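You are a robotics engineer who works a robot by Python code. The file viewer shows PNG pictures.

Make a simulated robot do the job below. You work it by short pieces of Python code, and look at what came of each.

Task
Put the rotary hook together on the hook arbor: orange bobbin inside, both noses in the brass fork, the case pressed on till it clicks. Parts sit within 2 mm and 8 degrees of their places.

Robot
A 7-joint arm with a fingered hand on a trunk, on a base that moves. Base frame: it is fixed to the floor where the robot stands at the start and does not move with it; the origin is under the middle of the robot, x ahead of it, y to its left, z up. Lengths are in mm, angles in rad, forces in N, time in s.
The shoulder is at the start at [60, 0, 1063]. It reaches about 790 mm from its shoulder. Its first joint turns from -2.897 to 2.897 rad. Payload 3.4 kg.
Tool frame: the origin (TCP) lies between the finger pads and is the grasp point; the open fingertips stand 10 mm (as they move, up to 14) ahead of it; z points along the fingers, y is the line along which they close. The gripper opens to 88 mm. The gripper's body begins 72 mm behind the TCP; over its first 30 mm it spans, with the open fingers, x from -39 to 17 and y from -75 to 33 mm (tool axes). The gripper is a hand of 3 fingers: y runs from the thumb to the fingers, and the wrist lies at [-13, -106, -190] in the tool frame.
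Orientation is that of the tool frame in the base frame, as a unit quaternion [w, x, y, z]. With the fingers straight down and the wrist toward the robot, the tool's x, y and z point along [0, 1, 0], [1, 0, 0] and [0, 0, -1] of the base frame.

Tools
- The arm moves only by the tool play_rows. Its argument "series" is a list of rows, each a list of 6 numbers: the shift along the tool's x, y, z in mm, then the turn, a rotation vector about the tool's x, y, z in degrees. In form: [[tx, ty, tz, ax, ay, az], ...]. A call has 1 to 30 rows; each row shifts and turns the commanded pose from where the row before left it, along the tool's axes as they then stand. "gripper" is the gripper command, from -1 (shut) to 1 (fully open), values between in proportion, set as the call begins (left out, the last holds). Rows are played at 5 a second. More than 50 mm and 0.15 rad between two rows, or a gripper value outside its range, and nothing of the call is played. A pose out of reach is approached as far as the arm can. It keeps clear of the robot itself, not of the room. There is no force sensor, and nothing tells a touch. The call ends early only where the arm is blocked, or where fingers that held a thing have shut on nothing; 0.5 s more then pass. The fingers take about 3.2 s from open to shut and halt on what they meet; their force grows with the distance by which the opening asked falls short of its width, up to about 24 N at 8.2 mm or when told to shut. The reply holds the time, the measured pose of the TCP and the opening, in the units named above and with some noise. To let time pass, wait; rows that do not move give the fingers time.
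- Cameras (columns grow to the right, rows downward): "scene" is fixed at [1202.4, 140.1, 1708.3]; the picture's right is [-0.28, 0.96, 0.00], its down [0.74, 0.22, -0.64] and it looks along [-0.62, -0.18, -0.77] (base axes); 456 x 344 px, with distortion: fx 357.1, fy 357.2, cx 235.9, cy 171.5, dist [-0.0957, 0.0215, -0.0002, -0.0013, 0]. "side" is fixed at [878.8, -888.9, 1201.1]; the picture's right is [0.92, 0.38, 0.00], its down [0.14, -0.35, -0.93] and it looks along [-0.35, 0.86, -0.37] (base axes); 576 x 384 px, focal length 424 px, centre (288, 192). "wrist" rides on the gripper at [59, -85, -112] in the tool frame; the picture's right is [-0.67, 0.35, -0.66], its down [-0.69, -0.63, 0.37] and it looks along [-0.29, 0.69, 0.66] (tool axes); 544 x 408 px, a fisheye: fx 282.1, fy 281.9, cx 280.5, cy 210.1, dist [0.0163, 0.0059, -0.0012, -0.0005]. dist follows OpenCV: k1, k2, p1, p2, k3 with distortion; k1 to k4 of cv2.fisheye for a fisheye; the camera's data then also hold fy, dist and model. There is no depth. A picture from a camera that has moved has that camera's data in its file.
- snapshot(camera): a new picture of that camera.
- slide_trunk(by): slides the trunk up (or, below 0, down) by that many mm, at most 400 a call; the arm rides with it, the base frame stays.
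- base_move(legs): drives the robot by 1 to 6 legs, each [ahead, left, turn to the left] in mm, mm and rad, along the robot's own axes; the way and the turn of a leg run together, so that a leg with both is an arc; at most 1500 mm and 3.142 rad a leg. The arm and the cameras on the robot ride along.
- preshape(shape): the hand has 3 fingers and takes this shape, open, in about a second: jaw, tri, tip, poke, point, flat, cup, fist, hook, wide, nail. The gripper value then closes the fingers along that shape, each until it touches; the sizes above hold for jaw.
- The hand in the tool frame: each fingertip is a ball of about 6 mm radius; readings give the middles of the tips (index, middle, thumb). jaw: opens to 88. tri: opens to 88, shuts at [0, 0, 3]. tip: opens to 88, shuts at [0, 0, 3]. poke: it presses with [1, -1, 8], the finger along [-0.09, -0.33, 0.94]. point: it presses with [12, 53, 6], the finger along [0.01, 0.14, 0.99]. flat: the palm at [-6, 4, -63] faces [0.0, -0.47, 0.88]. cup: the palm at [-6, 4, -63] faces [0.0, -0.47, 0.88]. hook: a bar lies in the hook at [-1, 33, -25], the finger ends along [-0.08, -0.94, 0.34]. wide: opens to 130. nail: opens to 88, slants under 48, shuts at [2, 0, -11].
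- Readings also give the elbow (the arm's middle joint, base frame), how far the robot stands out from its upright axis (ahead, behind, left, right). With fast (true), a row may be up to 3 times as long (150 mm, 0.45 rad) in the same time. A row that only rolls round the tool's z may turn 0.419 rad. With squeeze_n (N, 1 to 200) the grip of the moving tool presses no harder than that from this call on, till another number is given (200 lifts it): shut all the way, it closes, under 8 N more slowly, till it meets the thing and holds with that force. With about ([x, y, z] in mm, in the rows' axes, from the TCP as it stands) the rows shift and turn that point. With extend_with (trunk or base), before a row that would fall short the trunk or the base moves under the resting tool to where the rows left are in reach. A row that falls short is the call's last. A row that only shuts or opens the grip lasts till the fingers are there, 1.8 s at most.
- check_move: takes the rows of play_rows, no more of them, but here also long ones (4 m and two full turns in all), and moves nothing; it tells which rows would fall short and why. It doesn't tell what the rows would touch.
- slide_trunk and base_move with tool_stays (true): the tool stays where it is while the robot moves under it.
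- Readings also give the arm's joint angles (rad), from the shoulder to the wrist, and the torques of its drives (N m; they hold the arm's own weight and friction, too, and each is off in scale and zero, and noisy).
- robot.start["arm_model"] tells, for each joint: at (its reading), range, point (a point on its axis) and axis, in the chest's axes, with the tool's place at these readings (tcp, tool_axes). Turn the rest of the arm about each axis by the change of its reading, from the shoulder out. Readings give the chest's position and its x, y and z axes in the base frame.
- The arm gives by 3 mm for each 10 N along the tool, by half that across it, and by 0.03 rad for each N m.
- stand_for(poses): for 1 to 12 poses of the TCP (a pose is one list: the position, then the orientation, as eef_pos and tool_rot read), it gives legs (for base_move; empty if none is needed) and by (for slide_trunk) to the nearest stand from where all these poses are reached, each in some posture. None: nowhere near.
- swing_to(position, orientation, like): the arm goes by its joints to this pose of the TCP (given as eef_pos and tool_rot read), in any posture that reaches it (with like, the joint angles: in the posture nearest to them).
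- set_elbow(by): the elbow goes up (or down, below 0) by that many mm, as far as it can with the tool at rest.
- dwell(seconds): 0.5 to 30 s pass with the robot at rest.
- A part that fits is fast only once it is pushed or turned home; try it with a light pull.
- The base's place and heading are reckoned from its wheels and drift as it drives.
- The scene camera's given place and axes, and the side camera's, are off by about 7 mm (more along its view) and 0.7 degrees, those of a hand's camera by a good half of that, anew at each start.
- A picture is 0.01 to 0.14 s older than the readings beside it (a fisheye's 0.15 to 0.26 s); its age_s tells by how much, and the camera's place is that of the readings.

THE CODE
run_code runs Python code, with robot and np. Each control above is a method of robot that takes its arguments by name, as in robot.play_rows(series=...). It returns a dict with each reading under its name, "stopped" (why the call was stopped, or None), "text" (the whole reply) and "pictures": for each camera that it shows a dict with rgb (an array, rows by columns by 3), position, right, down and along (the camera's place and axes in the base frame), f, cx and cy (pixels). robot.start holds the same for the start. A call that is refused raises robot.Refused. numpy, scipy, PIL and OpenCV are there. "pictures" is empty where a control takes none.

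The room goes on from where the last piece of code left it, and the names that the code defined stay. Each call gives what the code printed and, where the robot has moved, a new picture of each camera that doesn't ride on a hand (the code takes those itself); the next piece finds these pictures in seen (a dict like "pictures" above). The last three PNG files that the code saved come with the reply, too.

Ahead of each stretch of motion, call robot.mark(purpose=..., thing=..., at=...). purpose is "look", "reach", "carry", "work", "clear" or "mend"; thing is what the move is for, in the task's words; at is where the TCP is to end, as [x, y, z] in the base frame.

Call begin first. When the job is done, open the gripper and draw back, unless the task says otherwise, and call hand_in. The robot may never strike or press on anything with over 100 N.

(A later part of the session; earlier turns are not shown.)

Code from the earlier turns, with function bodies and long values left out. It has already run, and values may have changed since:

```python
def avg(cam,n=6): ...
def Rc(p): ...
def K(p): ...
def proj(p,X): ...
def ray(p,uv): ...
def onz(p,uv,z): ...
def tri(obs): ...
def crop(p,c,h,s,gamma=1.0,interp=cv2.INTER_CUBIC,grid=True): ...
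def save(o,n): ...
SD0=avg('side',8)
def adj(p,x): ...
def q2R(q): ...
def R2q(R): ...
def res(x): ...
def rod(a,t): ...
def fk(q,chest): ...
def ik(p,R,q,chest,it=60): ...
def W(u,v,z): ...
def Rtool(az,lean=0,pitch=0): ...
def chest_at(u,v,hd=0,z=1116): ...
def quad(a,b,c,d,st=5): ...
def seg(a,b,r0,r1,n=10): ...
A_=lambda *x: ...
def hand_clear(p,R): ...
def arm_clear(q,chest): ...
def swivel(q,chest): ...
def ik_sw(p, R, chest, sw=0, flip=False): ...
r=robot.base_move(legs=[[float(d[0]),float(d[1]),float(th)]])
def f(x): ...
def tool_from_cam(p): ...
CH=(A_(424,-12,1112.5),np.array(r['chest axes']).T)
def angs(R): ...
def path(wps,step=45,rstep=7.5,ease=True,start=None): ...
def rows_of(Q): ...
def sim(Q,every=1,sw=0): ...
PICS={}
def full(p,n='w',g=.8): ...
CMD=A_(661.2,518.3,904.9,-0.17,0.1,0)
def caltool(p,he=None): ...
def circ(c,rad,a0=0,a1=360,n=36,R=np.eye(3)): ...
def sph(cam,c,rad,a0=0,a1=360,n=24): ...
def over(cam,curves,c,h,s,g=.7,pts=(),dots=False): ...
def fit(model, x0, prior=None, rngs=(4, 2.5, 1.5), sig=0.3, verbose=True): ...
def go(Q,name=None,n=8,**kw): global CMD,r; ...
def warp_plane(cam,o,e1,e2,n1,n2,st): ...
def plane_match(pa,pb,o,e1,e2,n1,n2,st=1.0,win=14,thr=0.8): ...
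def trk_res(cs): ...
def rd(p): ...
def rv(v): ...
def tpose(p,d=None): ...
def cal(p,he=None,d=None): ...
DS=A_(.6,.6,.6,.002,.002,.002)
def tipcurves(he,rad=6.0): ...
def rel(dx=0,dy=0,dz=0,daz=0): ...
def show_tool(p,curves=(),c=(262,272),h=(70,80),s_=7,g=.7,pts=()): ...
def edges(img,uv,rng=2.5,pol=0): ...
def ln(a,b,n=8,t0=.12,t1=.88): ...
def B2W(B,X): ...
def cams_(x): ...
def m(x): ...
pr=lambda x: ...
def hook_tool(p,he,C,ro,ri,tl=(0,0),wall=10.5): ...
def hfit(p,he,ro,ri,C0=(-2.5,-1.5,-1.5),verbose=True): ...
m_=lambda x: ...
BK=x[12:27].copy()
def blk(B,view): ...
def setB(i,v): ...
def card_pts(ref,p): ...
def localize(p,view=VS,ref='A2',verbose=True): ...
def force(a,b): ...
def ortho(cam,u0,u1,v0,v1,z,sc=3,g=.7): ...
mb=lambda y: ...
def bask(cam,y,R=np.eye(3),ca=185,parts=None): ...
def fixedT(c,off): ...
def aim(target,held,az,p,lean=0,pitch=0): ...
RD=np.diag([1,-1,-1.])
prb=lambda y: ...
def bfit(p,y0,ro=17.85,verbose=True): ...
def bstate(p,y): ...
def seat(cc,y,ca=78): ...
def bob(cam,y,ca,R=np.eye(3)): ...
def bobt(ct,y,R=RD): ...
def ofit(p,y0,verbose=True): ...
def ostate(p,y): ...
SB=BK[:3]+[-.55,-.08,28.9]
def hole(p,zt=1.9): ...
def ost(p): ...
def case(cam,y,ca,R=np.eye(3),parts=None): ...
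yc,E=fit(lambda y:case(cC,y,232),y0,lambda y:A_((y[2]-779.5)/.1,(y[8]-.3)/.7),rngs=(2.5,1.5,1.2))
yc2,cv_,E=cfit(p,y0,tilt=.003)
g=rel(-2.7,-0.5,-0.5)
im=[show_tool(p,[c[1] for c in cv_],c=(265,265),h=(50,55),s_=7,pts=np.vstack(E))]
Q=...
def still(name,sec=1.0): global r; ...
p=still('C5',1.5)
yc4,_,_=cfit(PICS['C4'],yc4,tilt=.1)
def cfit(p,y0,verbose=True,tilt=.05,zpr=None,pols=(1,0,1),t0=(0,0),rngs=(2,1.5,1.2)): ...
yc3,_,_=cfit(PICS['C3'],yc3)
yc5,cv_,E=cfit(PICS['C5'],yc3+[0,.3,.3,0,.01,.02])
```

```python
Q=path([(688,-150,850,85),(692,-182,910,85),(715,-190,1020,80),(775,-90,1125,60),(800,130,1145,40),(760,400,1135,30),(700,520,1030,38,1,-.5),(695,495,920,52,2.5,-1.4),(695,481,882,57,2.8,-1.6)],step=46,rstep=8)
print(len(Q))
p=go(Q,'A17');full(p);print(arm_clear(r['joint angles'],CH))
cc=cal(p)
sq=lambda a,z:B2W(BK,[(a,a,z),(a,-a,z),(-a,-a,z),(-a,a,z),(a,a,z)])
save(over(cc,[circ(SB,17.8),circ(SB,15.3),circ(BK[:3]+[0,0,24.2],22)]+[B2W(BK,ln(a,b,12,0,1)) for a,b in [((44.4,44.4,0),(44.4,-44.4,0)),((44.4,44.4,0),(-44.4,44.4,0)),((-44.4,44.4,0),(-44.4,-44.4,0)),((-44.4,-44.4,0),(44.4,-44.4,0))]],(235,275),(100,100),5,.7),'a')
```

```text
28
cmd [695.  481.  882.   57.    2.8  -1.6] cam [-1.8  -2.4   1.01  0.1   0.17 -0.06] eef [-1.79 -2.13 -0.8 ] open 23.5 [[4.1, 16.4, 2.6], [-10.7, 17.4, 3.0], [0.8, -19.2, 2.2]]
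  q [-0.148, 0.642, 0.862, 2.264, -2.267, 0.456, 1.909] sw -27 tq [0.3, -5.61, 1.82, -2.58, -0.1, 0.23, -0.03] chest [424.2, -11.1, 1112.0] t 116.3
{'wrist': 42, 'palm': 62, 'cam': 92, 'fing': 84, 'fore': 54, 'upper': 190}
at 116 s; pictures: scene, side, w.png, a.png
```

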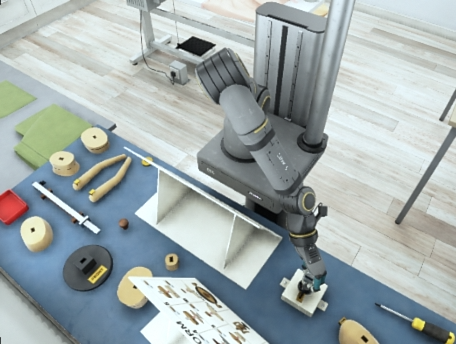

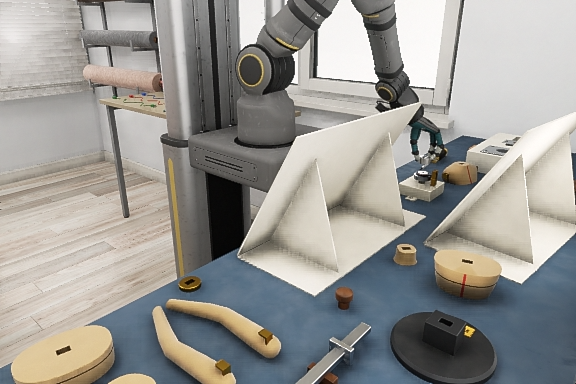

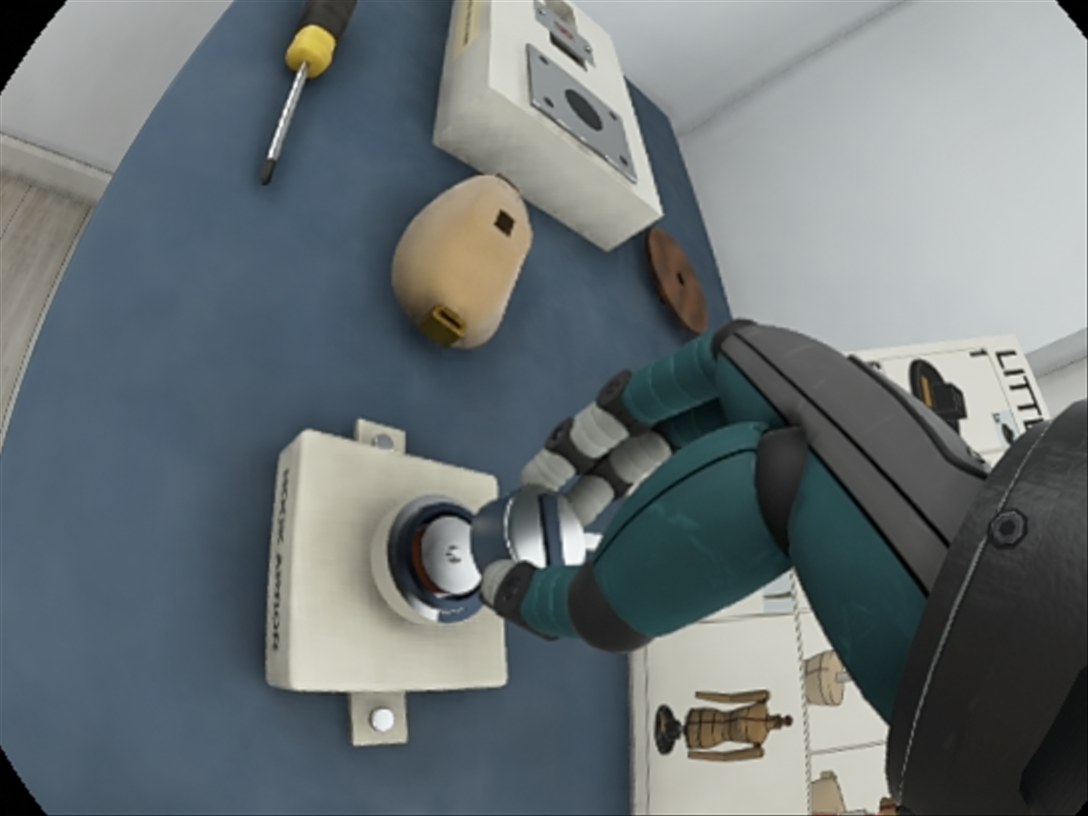

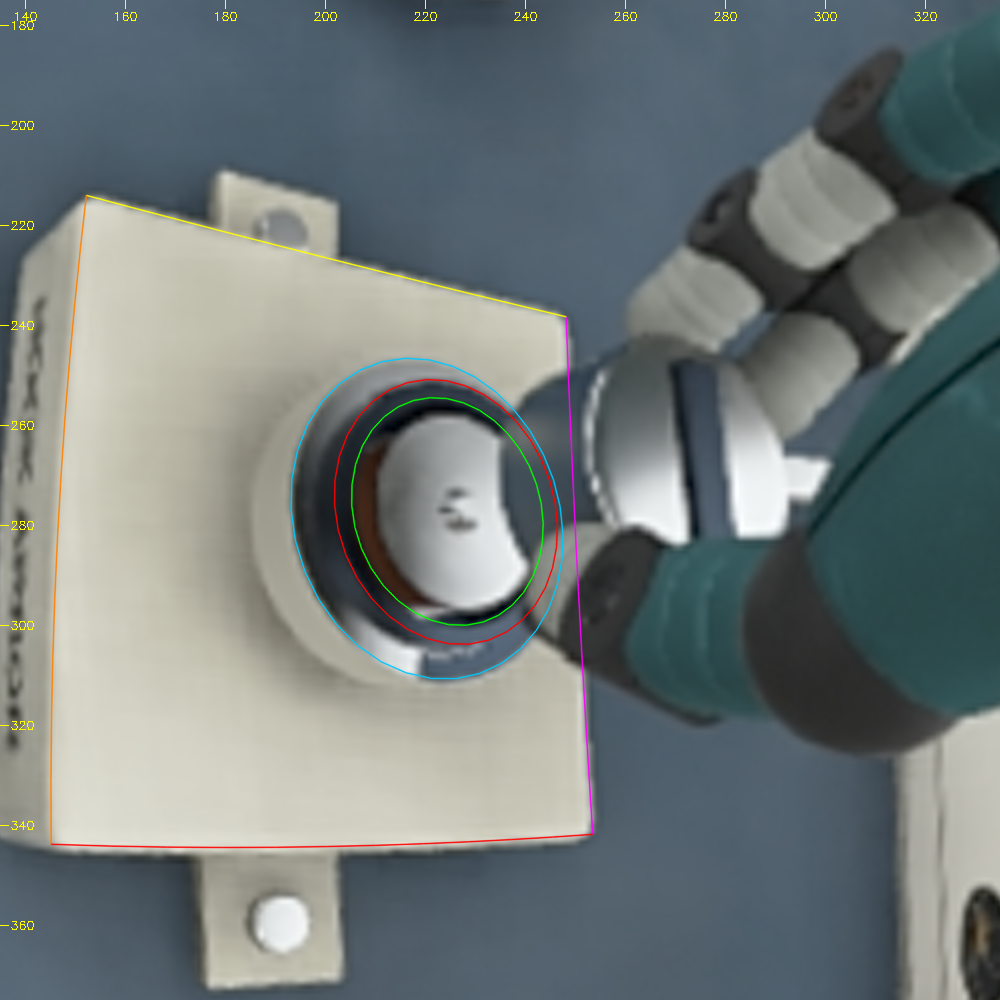

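```python
def blk3():
    a,ez,ew,el=BK[8],BK[11],BK[12],BK[13]
    L=[ln((-40,a,0),(-26,a,0),6,0,1),ln((8,a,0),(28,a,0),6,0,1),ln((a,-32,0),(a,-41,0),5,0,1),ln((-40,-45,-1),(-24,-45,-1),4,0,1),ln((10,-45,-1),(40,-45,-1),5,0,1),
       ln((-ew,-el,ez),(ew,-el,ez),6),ln((ew,-49,ez),(ew,-el,ez),6),ln((-ew,el,ez),(ew,el,ez),6)]
    return [B2W(BK,X) for X in L]
def loc3(p,idx=range(8),verbose=True):
    d,E=fit(lambda d:[(cal(p,None,d),blk3()[i]) for i in idx],np.zeros(6),lambda d:d/DS/A_(1.7,1.7,1.7,1,1,1),rngs=(3,1.5,1.2),verbose=verbose)
    p['d']=d;print('d',d[:3],d[3:]*57.3,'pose-cmd',tpose(p)[0]-p['cmd'][:3])
p=PICS['A17'];loc3(p);cc=cal(p)
yb_,E=fit(lambda y:[(cc,circ(SB+y,12.57,65,335,30),1)],[0,0,1.2],lambda y:A_((y[2]-1.2)/.4),rngs=(2,1.2))
yh_,E=fit(lambda y:[(cc,circ(BK[:3]+y,21.8,100,300,30),0)],[0,0,24.2],lambda y:A_((y[2]-24.2)/.4),rngs=(2,1.2))
yc6,cv_,E=cfit(p,yc5+[-1,0,0,0,0,0],rngs=(3,1.5,1.2))
def cstate(p,y,t0=(.012,-.006)):
    pt,Rt=tpose(p);R=Rt@rv(A_(y[4]-t0[0],y[5]-t0[1],0))@RD;C=pt+Rt@y[:3];Rn=R@rod([0,0,1],np.radians(y[3]));Rb=rod([0,0,1],np.radians(BK[3]))
    c=Rb.T@(C-BK[:3]);n=Rb.T@(C+Rn@[30,0,12.3]-BK[:3]);az=np.degrees(np.arctan2(Rn[1,0],Rn[0,0]))-BK[3]
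    print('bottom',c,'nose',n,'az',round(az,2),'up',R[:,2]*57.3);return c,n,az
cstate(p,yc6)
save(np.hstack([over(cc,[circ(SB,17.8),circ(SB,15.3),circ(SB+yb_,12.57)],(245,270),(60,45),7,.7),show_tool(p,[c[1] for c in cv_],c=(270,270),h=(45,45),s_=7,pts=np.vstack(E))]),'a')
save(np.hstack([crop(avg('side',8),(425,168),20,16),crop(avg('scene',8),(305,285),20,16)]),'c')
```

```text
fit [-0.22  0.01  0.11 -0.   -0.   -0.  ] 
 sd [0.28 0.16 0.18 0.   0.   0.  ] rms px [0.17, 0.17, 0.17, 0.11, 0.16, 0.12, 0.2, 0.21]
d [-0.22  0.01  0.11] [-0.02 -0.   -0.  ] pose-cmd [-2.02 -2.26  0.21]
fit [-0.06 -0.37  1.86] 
 sd [0.35 0.15 0.54] rms px [0.19]
fit [-1.2  -0.66 25.78] 
 sd [0.27 0.12 0.52] rms px [0.13]
fit [  -2.66   -1.76   15.85 -144.89    0.06    0.02] 
 sd [0.21 0.45 0.49 0.57 0.01 0.01] rms px [0.17, 0.33, 0.18, 0.33, 0.38, 0.21, 0.39]
  tilt deg [3.49 1.36]
bottom [-0.26 -3.66 58.65] nose [29.65 -2.56 71.12] az 1.42 up [-0.41  1.63 57.28]
at 116 s; pictures: a.png, c.png
```

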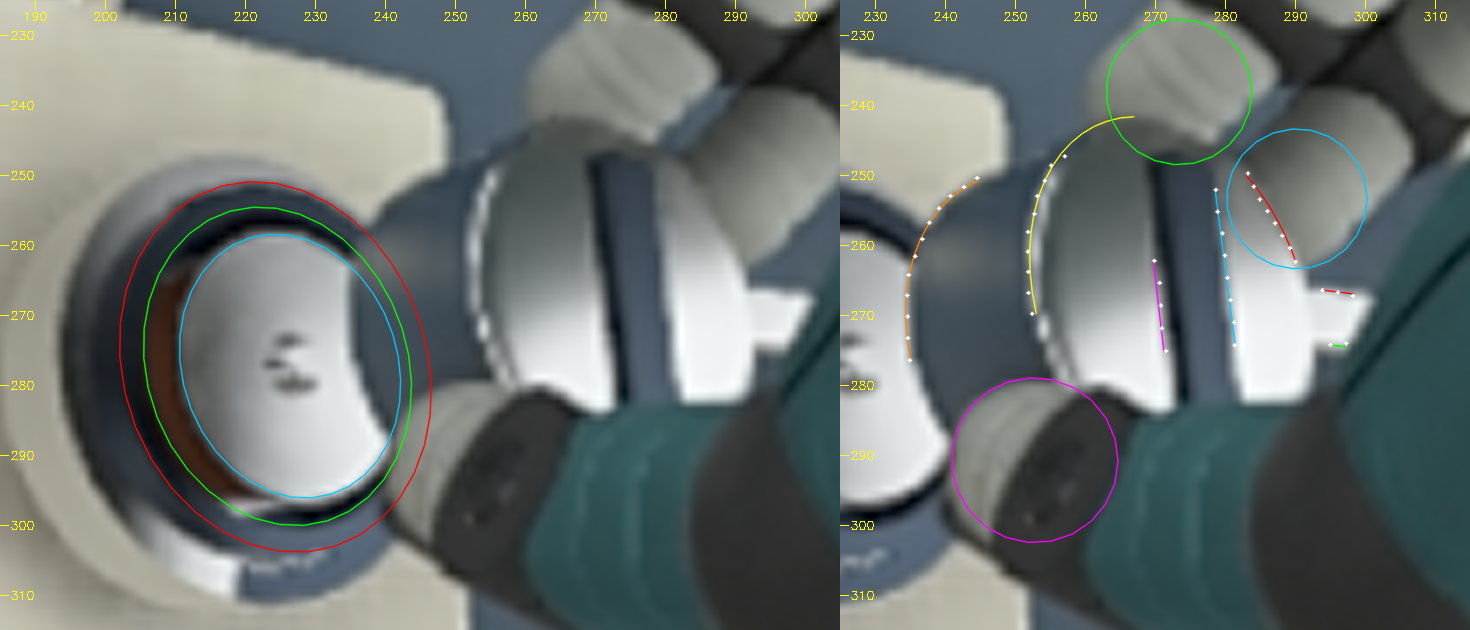

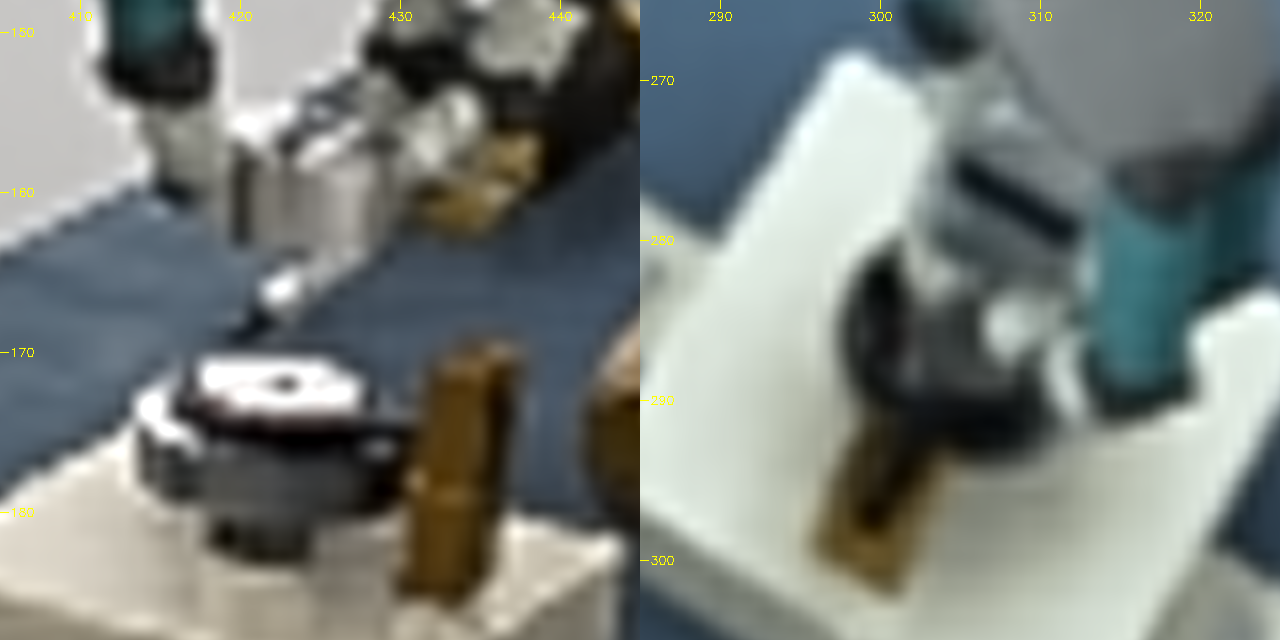

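```python
yc6,cv_,E=cfit(PICS['A17'],yc6,zpr=16.5);c,n,az=cstate(PICS['A17'],yc6)
TG=A_(-.3,-.3,0)
g=aim(BK[:3]+TG+[0,0,33.5],yc6[:3],57-az,PICS['A17'],2.2,-2.2);print(g)
p=go(path([g+[0,0,10,0,0,0],g],step=8),'A18');print(arm_clear(r['joint angles'],CH))
loc3(p,[0,1,2,3,4,5,6,7]);yc7,cv_,E=cfit(p,yc6,zpr=16.5);cstate(p,yc6);c,n,az=cstate(p,yc7)
cc=cal(p)
save(np.hstack([over(cc,[circ(SB,17.8),circ(SB,15.3),circ(SB+[.25,-.2,1.2],12.57)]+blk3(),(235,290),(85,100),4,.7),show_tool(p,[c[1] for c in cv_],c=(255,268),h=(55,50),s_=8,pts=np.vstack(E))]),'a')
save(np.hstack([crop(avg('side',8),(425,168),20,16),crop(avg('scene',8),(305,285),20,16)]),'c')
```

```text
fit [  -2.87   -1.28   16.4  -145.11    0.06    0.02] 
 sd [0.12 0.22 0.22 0.52 0.01 0.01] rms px [0.17, 0.19, 0.24, 0.39, 0.41, 0.19, 0.38]
  tilt deg [3.33 1.42]
bottom [ 0.22 -3.37 58.12] nose [30.12 -2.43 70.62] az 1.21 up [-0.45  1.47 57.28]
[694.58 483.88 857.43  55.79   2.2   -2.2 ]
cmd [694.58 483.88 857.43  55.79   2.2   -2.2 ] cam [-1.69 -0.51 -0.7   0.31  0.1  -0.15] eef [-1.53 -0.09 -0.63] open 23.3 [[4.1, 16.4, 2.6], [-10.7, 17.4, 3.0], [1.2, -18.6, 1.7]]
  q [-0.154, 0.778, 0.852, 2.241, -2.386, 0.55, 1.965] sw -33 tq [0.25, -6.06, 2.15, -2.15, -0.13, 0.22, -0.02] chest [424.2, -11.1, 1112.0] t 118.2
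{'wrist': 36, 'palm': 64, 'cam': 89, 'fing': 91, 'fore': 44, 'upper': 172}
fit [-0.63 -0.82  0.01 -0.   -0.   -0.  ] 
 sd [0.24 0.12 0.14 0.   0.   0.  ] rms px [0.08, 0.19, 0.2, 0.12, 0.06, 0.13, 0.14, 0.09]
d [-0.63 -0.82  0.01] [-0.04 -0.01 -0.  ] pose-cmd [-2.24 -1.12 -0.65]
fit [  -2.3    -1.48   16.3  -147.31    0.05    0.02] 
 sd [0.14 0.26 0.28 0.51 0.01 0.01] rms px [0.17, 0.22, 0.3, 0.49, 0.39, 0.24, 0.43]
  tilt deg [3.11 1.07]
bottom [-0.45  0.88 32.64] nose [29.49  1.14 45.08] az 0.27 up [-0.28  0.54 57.3 ]
bottom [-1.04  1.03 32.71] nose [28.79  0.14 45.37] az -1.94 up [-0.69  0.56 57.29]
at 118 s; pictures: scene, side, a.png, c.png
```

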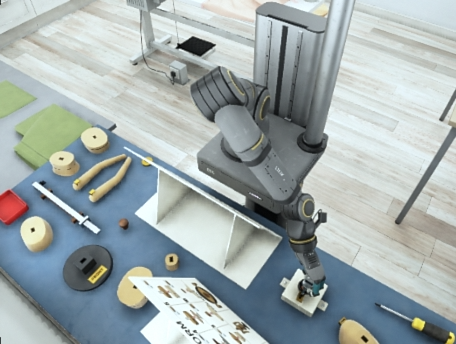

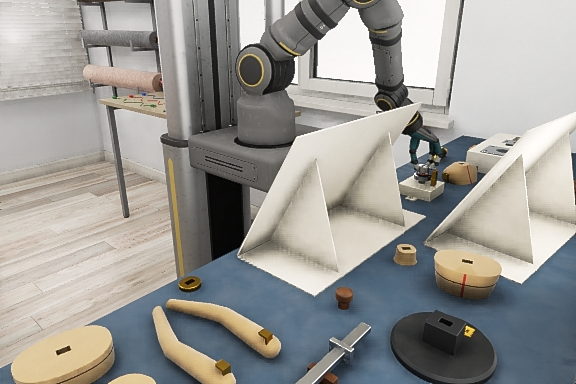

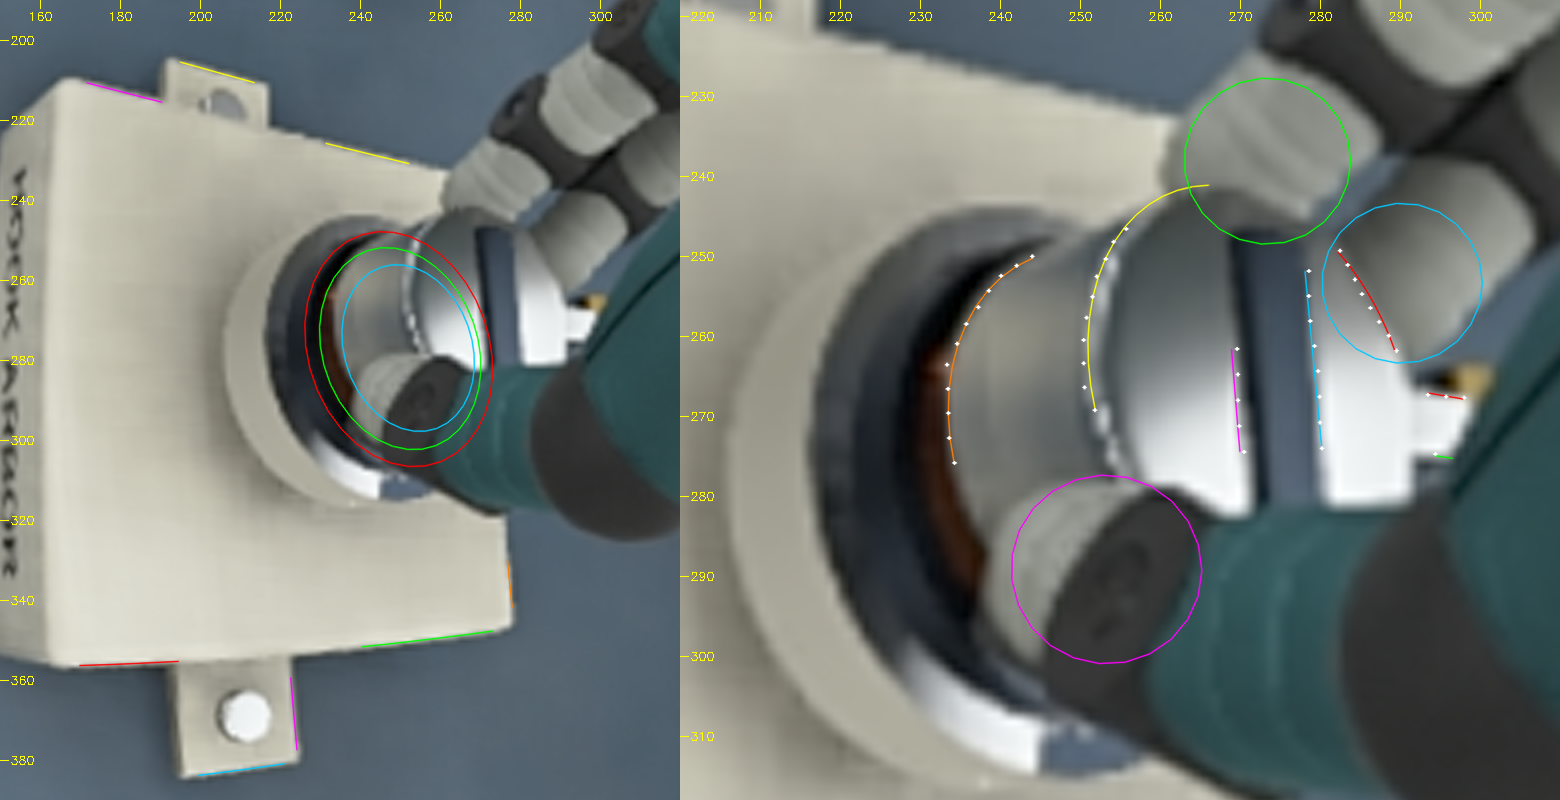

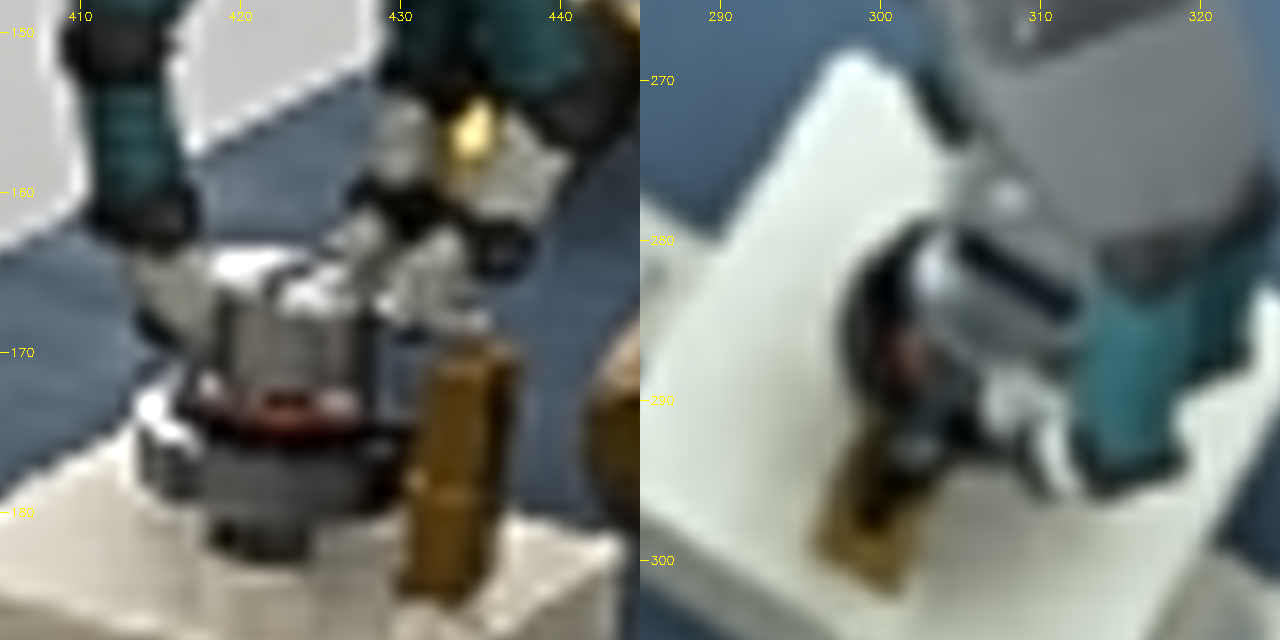

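```python
held=(yc6[:3]+2*yc7[:3])/3
g=aim(BK[:3]+TG+[0,0,25.3],held,CMD[3]+1.3,PICS['A18'],2.2,-2.2);print(g,g-CMD)
p=go([g+[0,0,6.6,0,0,0],g+[0,0,5.3,0,0,0],g+[0,0,4,0,0,0],g+[0,0,2.7,0,0,0],g+[0,0,1.3,0,0,0],g],'A19')
loc3(p,verbose=False);yc8,cv_,E=cfit(p,yc7,zpr=16.5);cstate(p,yc7);c,n,az=cstate(p,yc8);print('push',force(PICS['A18'],p))
cc=cal(p)
save(np.hstack([over(cc,[circ(SB,17.8),circ(SB,15.3)],(260,268),(55,50),7,.6),crop(p,(260,268),(55,50),7,.6)]),'a')
save(np.hstack([crop(avg('side',8),(425,168),20,16),crop(avg('scene',8),(305,285),20,16)]),'c')
```

```text
[695.15 482.59 850.05  57.09   2.2   -2.2 ] [ 0.56 -1.29 -7.38  1.3   0.    0.  ]
cmd [695.15 482.59 850.05  57.09   2.2   -2.2 ] cam [-1.12 -0.24 -0.14  0.05  0.15 -0.1 ] eef [-1.77  0.89 -2.35] open 23.1 [[4.1, 16.1, 2.9], [-9.0, 18.3, 3.4], [0.2, -19.1, 1.6]]
  q [-0.152, 0.812, 0.843, 2.232, -2.424, 0.555, 1.963] sw -34 tq [0.28, -6.18, 2.43, -1.99, -0.13, 0.15, -0.01] chest [424.2, -11.2, 1112.0] t 120.2
d [-1.2  -0.12  0.41] [-0.02 -0.   -0.03] pose-cmd [-2.65  0.2  -0.83]
fit [  -2.82   -0.79   16.26 -148.36    0.07    0.01] 
 sd [0.24 0.34 0.33 0.68 0.01 0.01] rms px [0.29, 0.12, 0.3, 0.17, 0.51, 0.54, 0.33]
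  tilt deg [3.95 0.63]
bottom [-0.84  1.07 25.15] nose [29.    0.72 37.82] az -0.93 up [-0.7   0.63 57.29]
bottom [-0.03  1.36 25.24] nose [29.82  0.66 37.88] az -1.99 up [-0.63  1.57 57.28]
push [-0.61 -0.67  1.27]
at 120 s; pictures: scene, side, a.png, c.png
```

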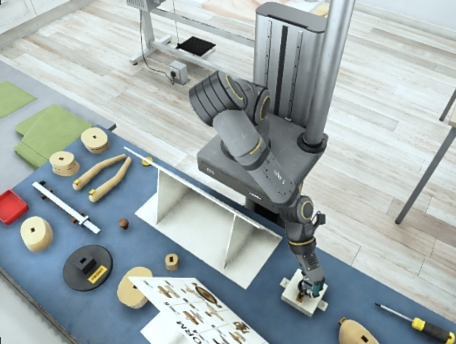

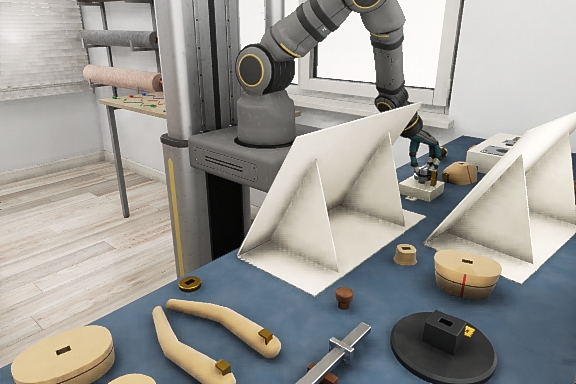

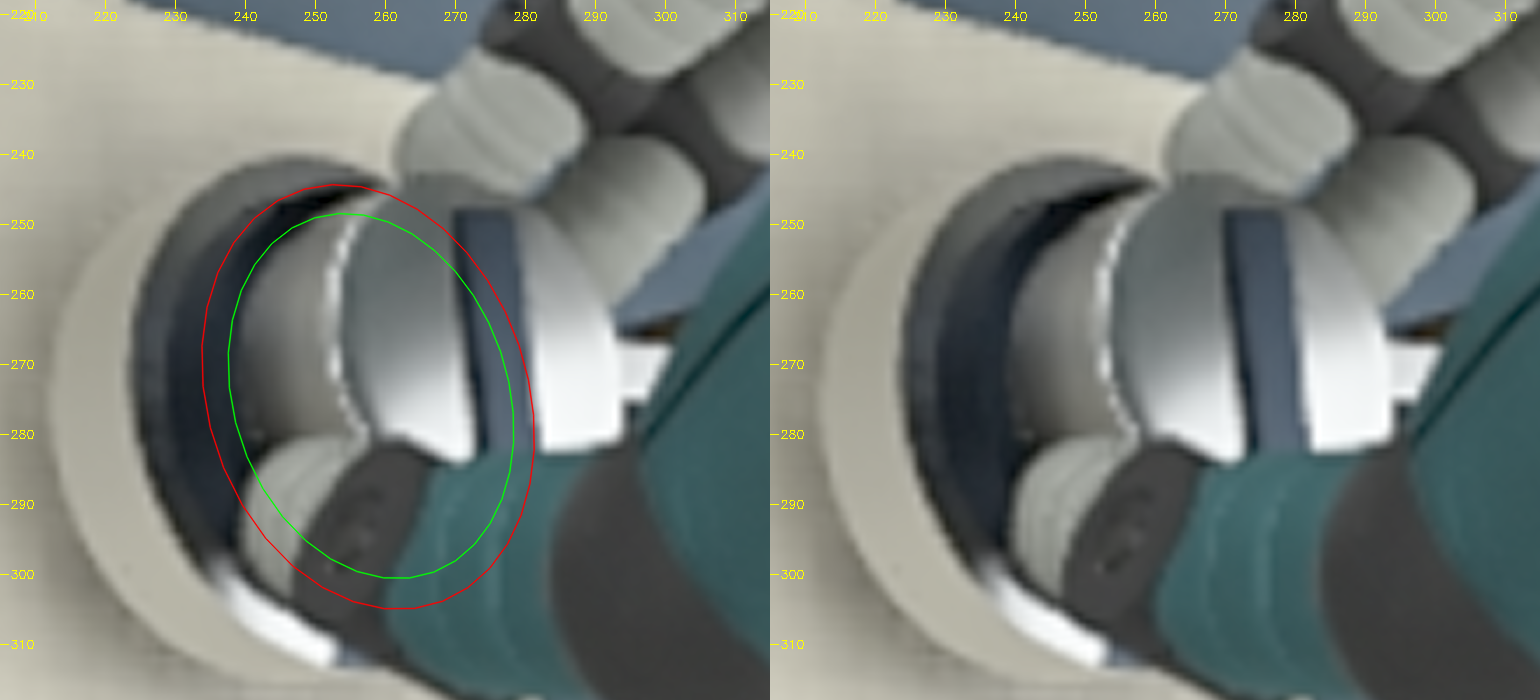

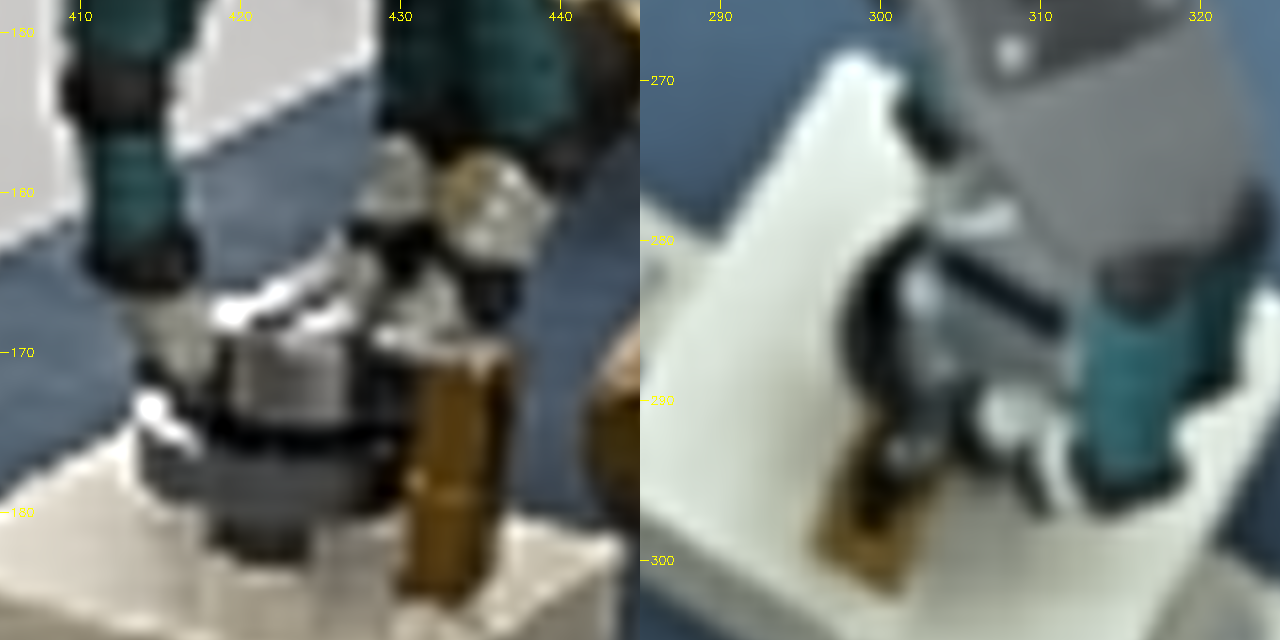

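```python
g=CMD+[0,-0.8,-1.5,0,0,0]
p=go([g],None)
p=go([g,g,g,g+[0,0,2,0,0,0],g+[0,0,7,0,-2.2,2.2]],'A20',gripper=-0.12)
loc3(p,verbose=False)
def cworld(p,z0=19.5,verbose=True,parts=('l_far','l_near'),arcs=((120,250),(20,50))):
    cc=cal(p)
    def mdl(y):
        R=rv(A_(y[4],y[5],0));yy=yc.copy();yy[:3]=BK[:3]+y[:3];yy[5]=y[3];yy[10]=2.25;yy[11]=3.2
        L=[(a,b[1:],c) for a,b,c in case(cc,yy,0,R,list(parts))]
        return L+[(cc,circ(yy[:3]+yc[4]*R[:,2],yc[3],a,b,int(abs(b-a)/6),R),1) for a,b in arcs]
    y,E=fit(mdl,A_(-.3,-.3,z0,0.7,0,0),lambda y:np.r_[(y[:2]-TG[:2])/.4,y[4:]/.02,(y[3]-.7)/3],rngs=(4,2,1.2),verbose=verbose)
    return y,mdl(y),E
y20,cv_,E=cworld(p,20.5);cc=cal(p)
save(np.hstack([over(cc,[circ(SB,17.8),circ(SB,15.3)]+[c[1] for c in cv_],(255,268),(55,50),7,.6),crop(p,(255,268),(55,50),7,.6)]),'a')
sd20=avg('side',8);save(np.hstack([crop(sd20,(425,168),20,16),crop(avg('scene',8),(305,285),20,16)]),'c')
```

```text
cmd [695.15 481.79 848.55  57.09   2.2   -2.2 ] cam [-1.84 -0.19  0.02  0.02  0.22 -0.02] eef [-0.91 -0.12 -1.65] open 22.9 [[4.1, 16.1, 2.9], [-9.0, 18.3, 3.4], [0.7, -18.2, 3.6]]
  q [-0.148, 0.819, 0.841, 2.231, -2.431, 0.557, 1.963] sw -34 tq [0.66, -5.72, 2.05, -1.98, -0.15, 0.24, 0.0] chest [424.3, -11.1, 1112.0] t 120.8
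cmd [695.15 481.79 855.55  57.09   0.     0.  ] cam [-2.83 -0.35 -0.07  0.12 -0.02 -0.06] eef [-2.29  1.08 -1.35] open 37.3 [[5.4, 25.3, 3.3], [-8.9, 24.6, 3.2], [-0.1, -25.8, 3.2]]
  q [-0.147, 0.771, 0.834, 2.215, -2.337, 0.461, 1.918] sw -32 tq [0.25, -5.97, 2.22, -2.22, -0.09, 0.21, -0.01] chest [424.2, -11.1, 1112.0] t 123.9
d [-0.13 -0.74 -0.39] [-0.05 -0.03 -0.04] pose-cmd [-2.69 -0.37 -1.1 ]
fit [-0.63 -0.31 22.01 -0.09 -0.02 -0.  ] 
 sd [0.46 0.28 0.45 0.9  0.01 0.01] rms px [0.2, 0.13, 0.24, 0.25]
at 124 s; pictures: scene, side, a.png, c.png
```

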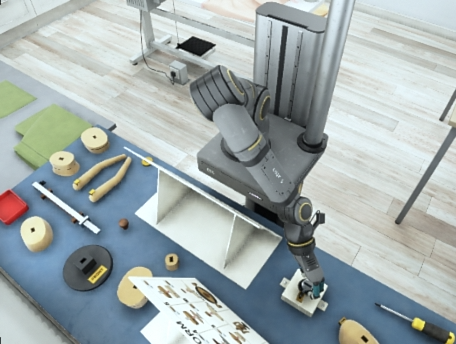

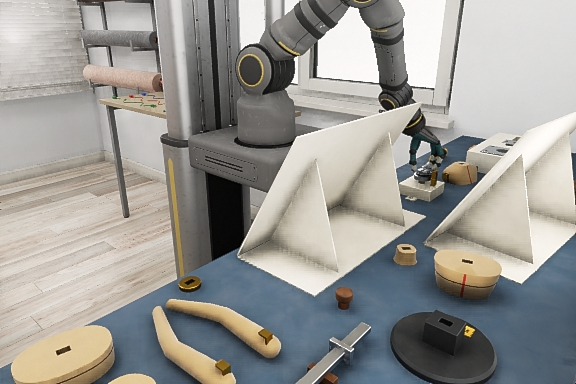

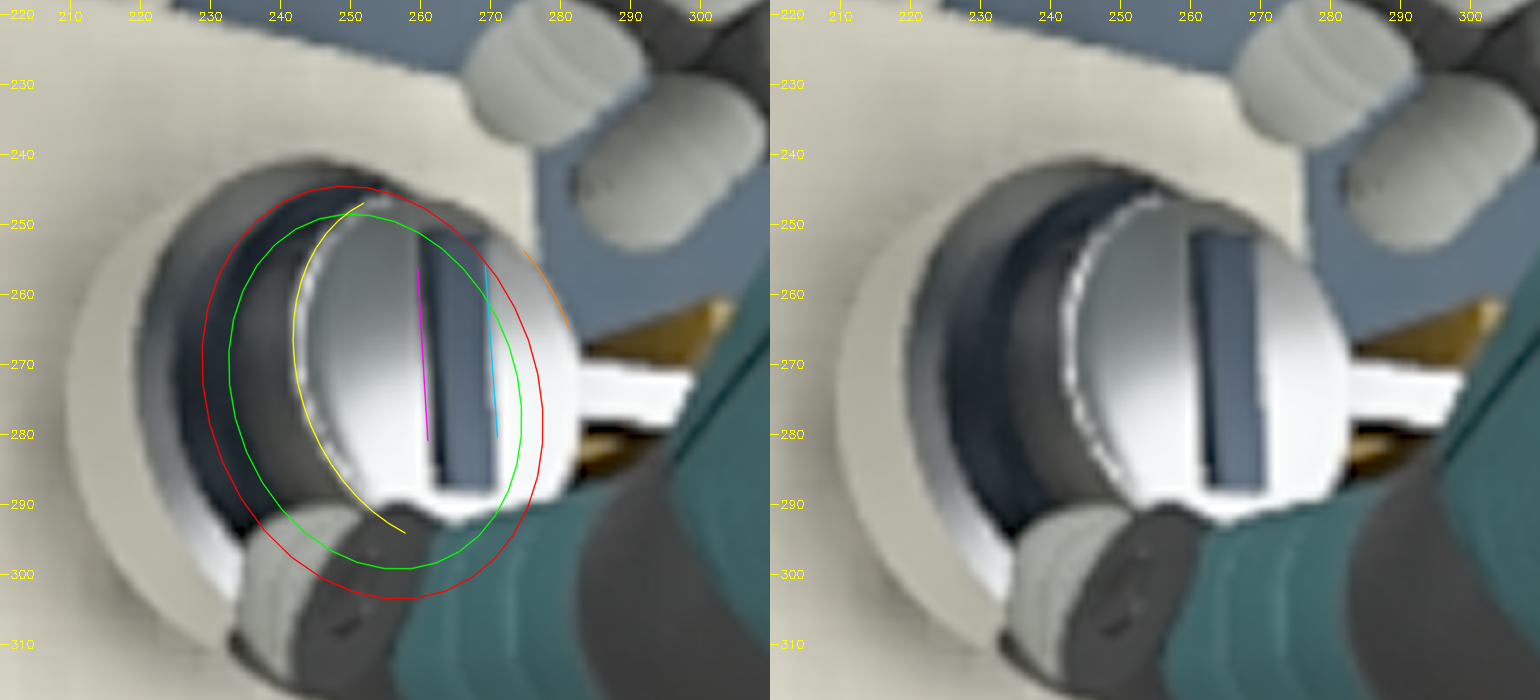

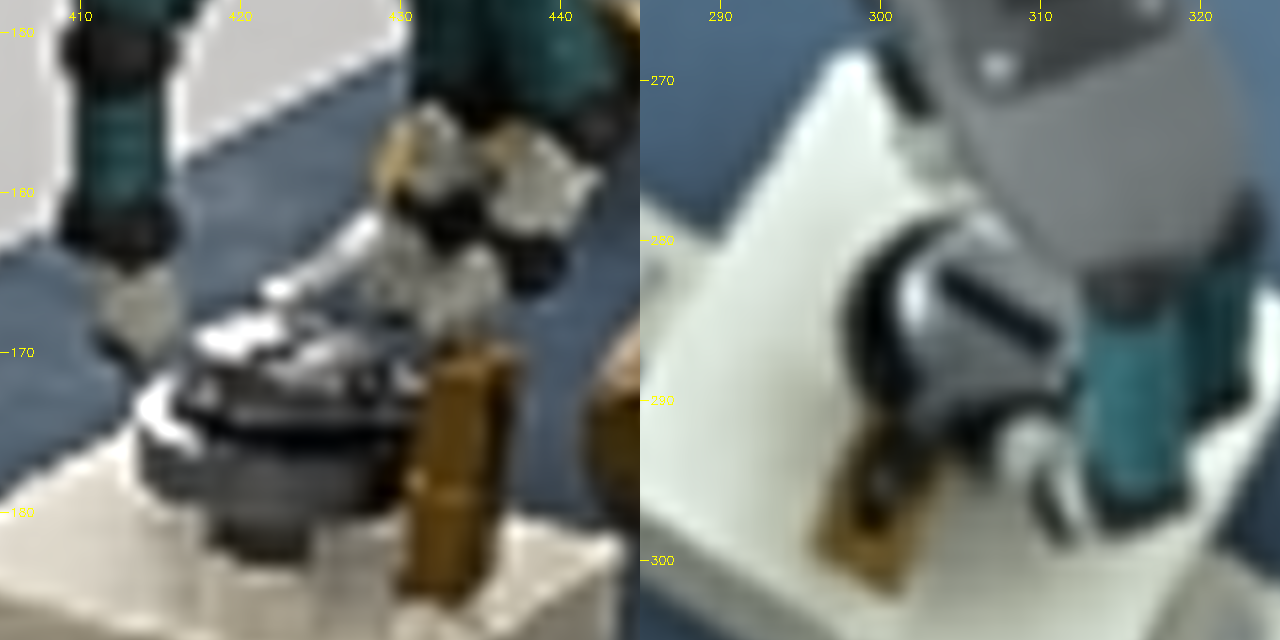

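```python
g=aim(BK[:3]+TG+[0,0,55.5],(0.7,0,0),57,PICS['A20']);print(g)
robot.mark(purpose='work',thing='bobbin case',at=[float(x) for x in W(g[0],g[1],855)])
p=go([g],None)
p=go([g]*2,'P0',gripper=-1,squeeze_n=200)
if r['opening']>3: p=still('P0',0.7)
loc3(p,verbose=False)
ims=[crop(p,(258,268),(50,50),6,.6)]
def press(z,name):
    p=go(path([np.r_[CMD[:2],z,CMD[3:]]],step=2,ease=False),name);loc3(p,verbose=False)
    print(name,'tcp',tpose(p)[0]-BK[:3],'push',force(PICS['P0'],p));return p
print('tcp',tpose(p)[0]-BK[:3])
p=press(g[2]-9,'P1');ims.append(crop(p,(258,268),(50,50),6,.6))
cworld(p,21,parts=(),arcs=((125,200),))
save(np.hstack(ims),'a')
save(np.hstack([crop(sd20,(425,168),20,16),crop(avg('side',8),(425,168),20,16)]),'c')
```

```text
[698.37 479.11 864.43  57.     0.     0.  ]
cmd [698.37 479.11 864.43  57.     0.     0.  ] cam [-1.33 -1.49  0.7   0.23  0.15 -0.12] eef [-1.02  0.05 -1.83] open 37.3 [[5.4, 25.3, 3.3], [-8.9, 24.6, 3.2], [-0.1, -25.8, 3.2]]
  q [-0.131, 0.728, 0.84, 2.224, -2.307, 0.426, 1.901] sw -30 tq [0.43, -6.07, 2.05, -2.35, -0.04, 0.04, -0.07] chest [424.2, -11.1, 1112.0] t 124.5
cmd [698.37 479.11 864.43  57.     0.     0.  ] cam [-1.19 -1.58  0.8   0.23  0.17 -0.11] eef [-0.89 -0.01 -1.73] open 0.0 [[5.6, 3.0, 4.2], [-8.8, 3.7, 2.4], [-0.1, -4.3, 4.0]]
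  q [-0.131, 0.728, 0.838, 2.224, -2.306, 0.426, 1.901] sw -30 tq [0.33, -6.01, 2.02, -2.25, -0.09, 0.19, -0.03] chest [424.2, -11.1, 1112.0] t 127.4
d [-1.12  0.38 -0.3 ] [-0.03  0.03 -0.07] pose-cmd [-2.16 -0.42 -0.77]
tcp [ 0.81 -0.73 55.83]
cmd [698.37 479.11 855.43  57.     0.     0.  ] cam [ 0.23  0.23  0.14  0.09  0.16 -0.07] eef [-0.51  1.3  -0.43] open 0.0 [[4.9, -1.2, 3.1], [-10.1, 3.4, 3.1], [-1.9, 2.3, 0.6]]
  q [-0.133, 0.768, 0.833, 2.21, -2.337, 0.447, 1.904] sw -32 tq [0.4, -5.14, 1.59, -1.92, -0.06, 0.29, -0.02] chest [424.9, -11.0, 1113.9] t 134.9
d [-0.15 -0.46  0.44] [-0.01 -0.02 -0.01] pose-cmd [-0.28  0.3   0.29]
P1 tcp [ 2.69 -0.   47.89] push [ 0.45  0.86 -3.32]
fit [ 0.17  0.08 19.23  0.67 -0.03  0.01] 
 sd [0.49 0.15 0.55 0.82 0.01 0.01] rms px [0.3, 0.18, 0.16, None, 0.76, 0.45, 0.21, 0.37, None, 0.31, 0.29]
at 135 s; pictures: scene, side, a.png, c.png
```

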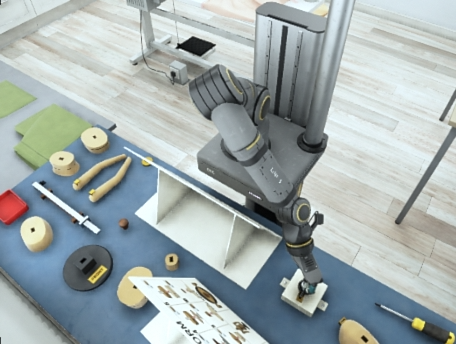

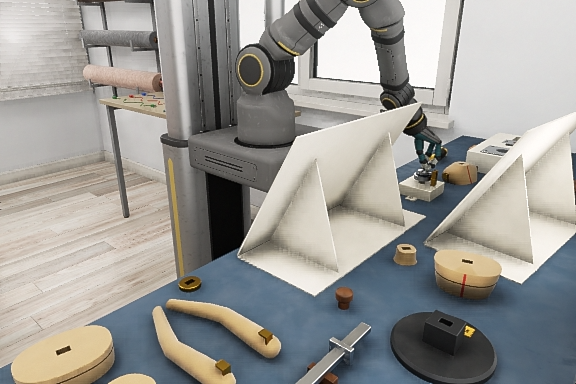

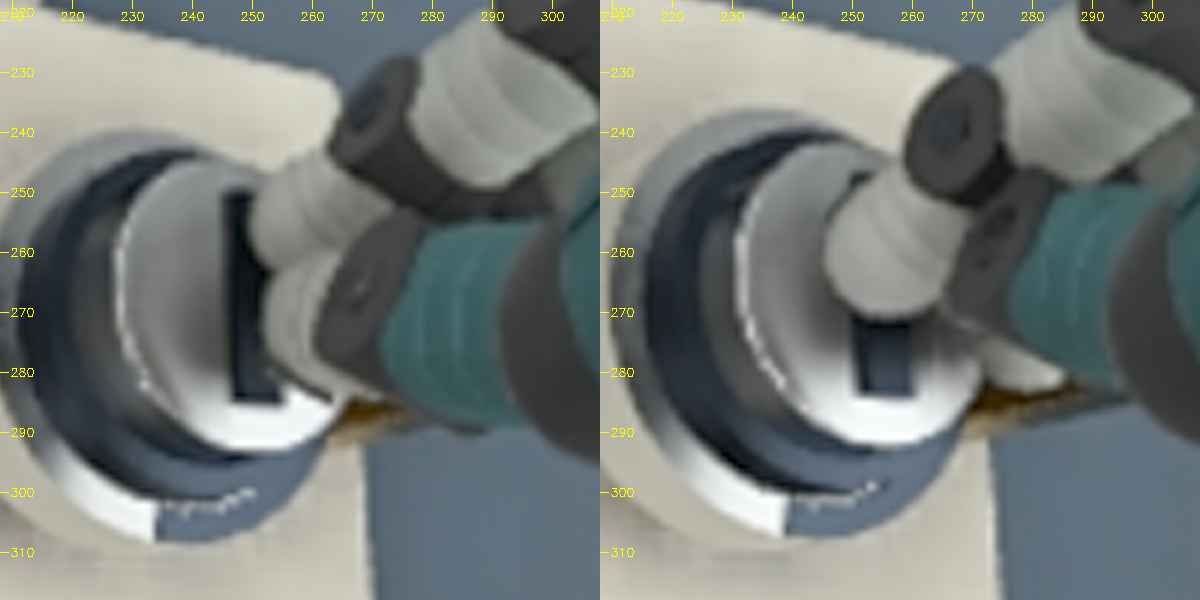

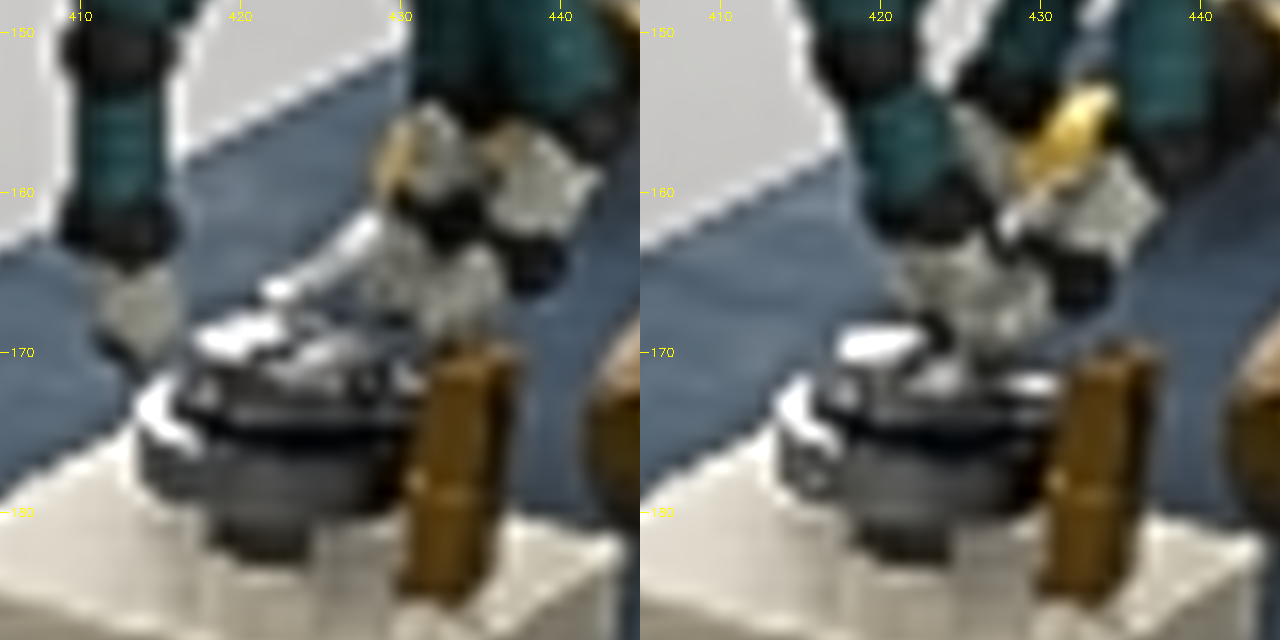

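```python
def cheight(p,arcs=((130,290),),z0=21,verbose=False):
    cc=cal(p)
    mdl=lambda y:[(cc,circ(BK[:3]+y[:3]+[0,0,yc[4]],yc[3],a,b,int(abs(b-a)/5)),1) for a,b in arcs]
    y,E=fit(mdl,A_(-.3,-.3,z0),lambda y:A_((y[0]+.3)/.05,(y[1]+.3)/1),rngs=(3,2,1.2),verbose=verbose);return y,mdl(y),E
ims=[]
for k,arcs in [('A20',((130,235),)),('P0',((130,235),(265,310))),('P1',((130,235),(265,310)))]:
    y,cv_,E=cheight(PICS[k],arcs);print(k,y)
    cc=cal(PICS[k]);ims.append(over(cc,[circ(SB,17.8,100,300),circ(BK[:3]+[-.3,-.3,22+yc[4]],14.8,100,300),circ(BK[:3]+[-.3,-.3,19.5+yc[4]],14.8,100,300)],proj(cc,SB)[0],(34,40),8,.6))
save(np.hstack(ims),'a')
```

```text
A20 [-0.3   0.21 21.47]
P0 [-0.29  0.21 21.44]
P1 [-0.29  0.37 20.43]
at 135 s; pictures: a.png
```

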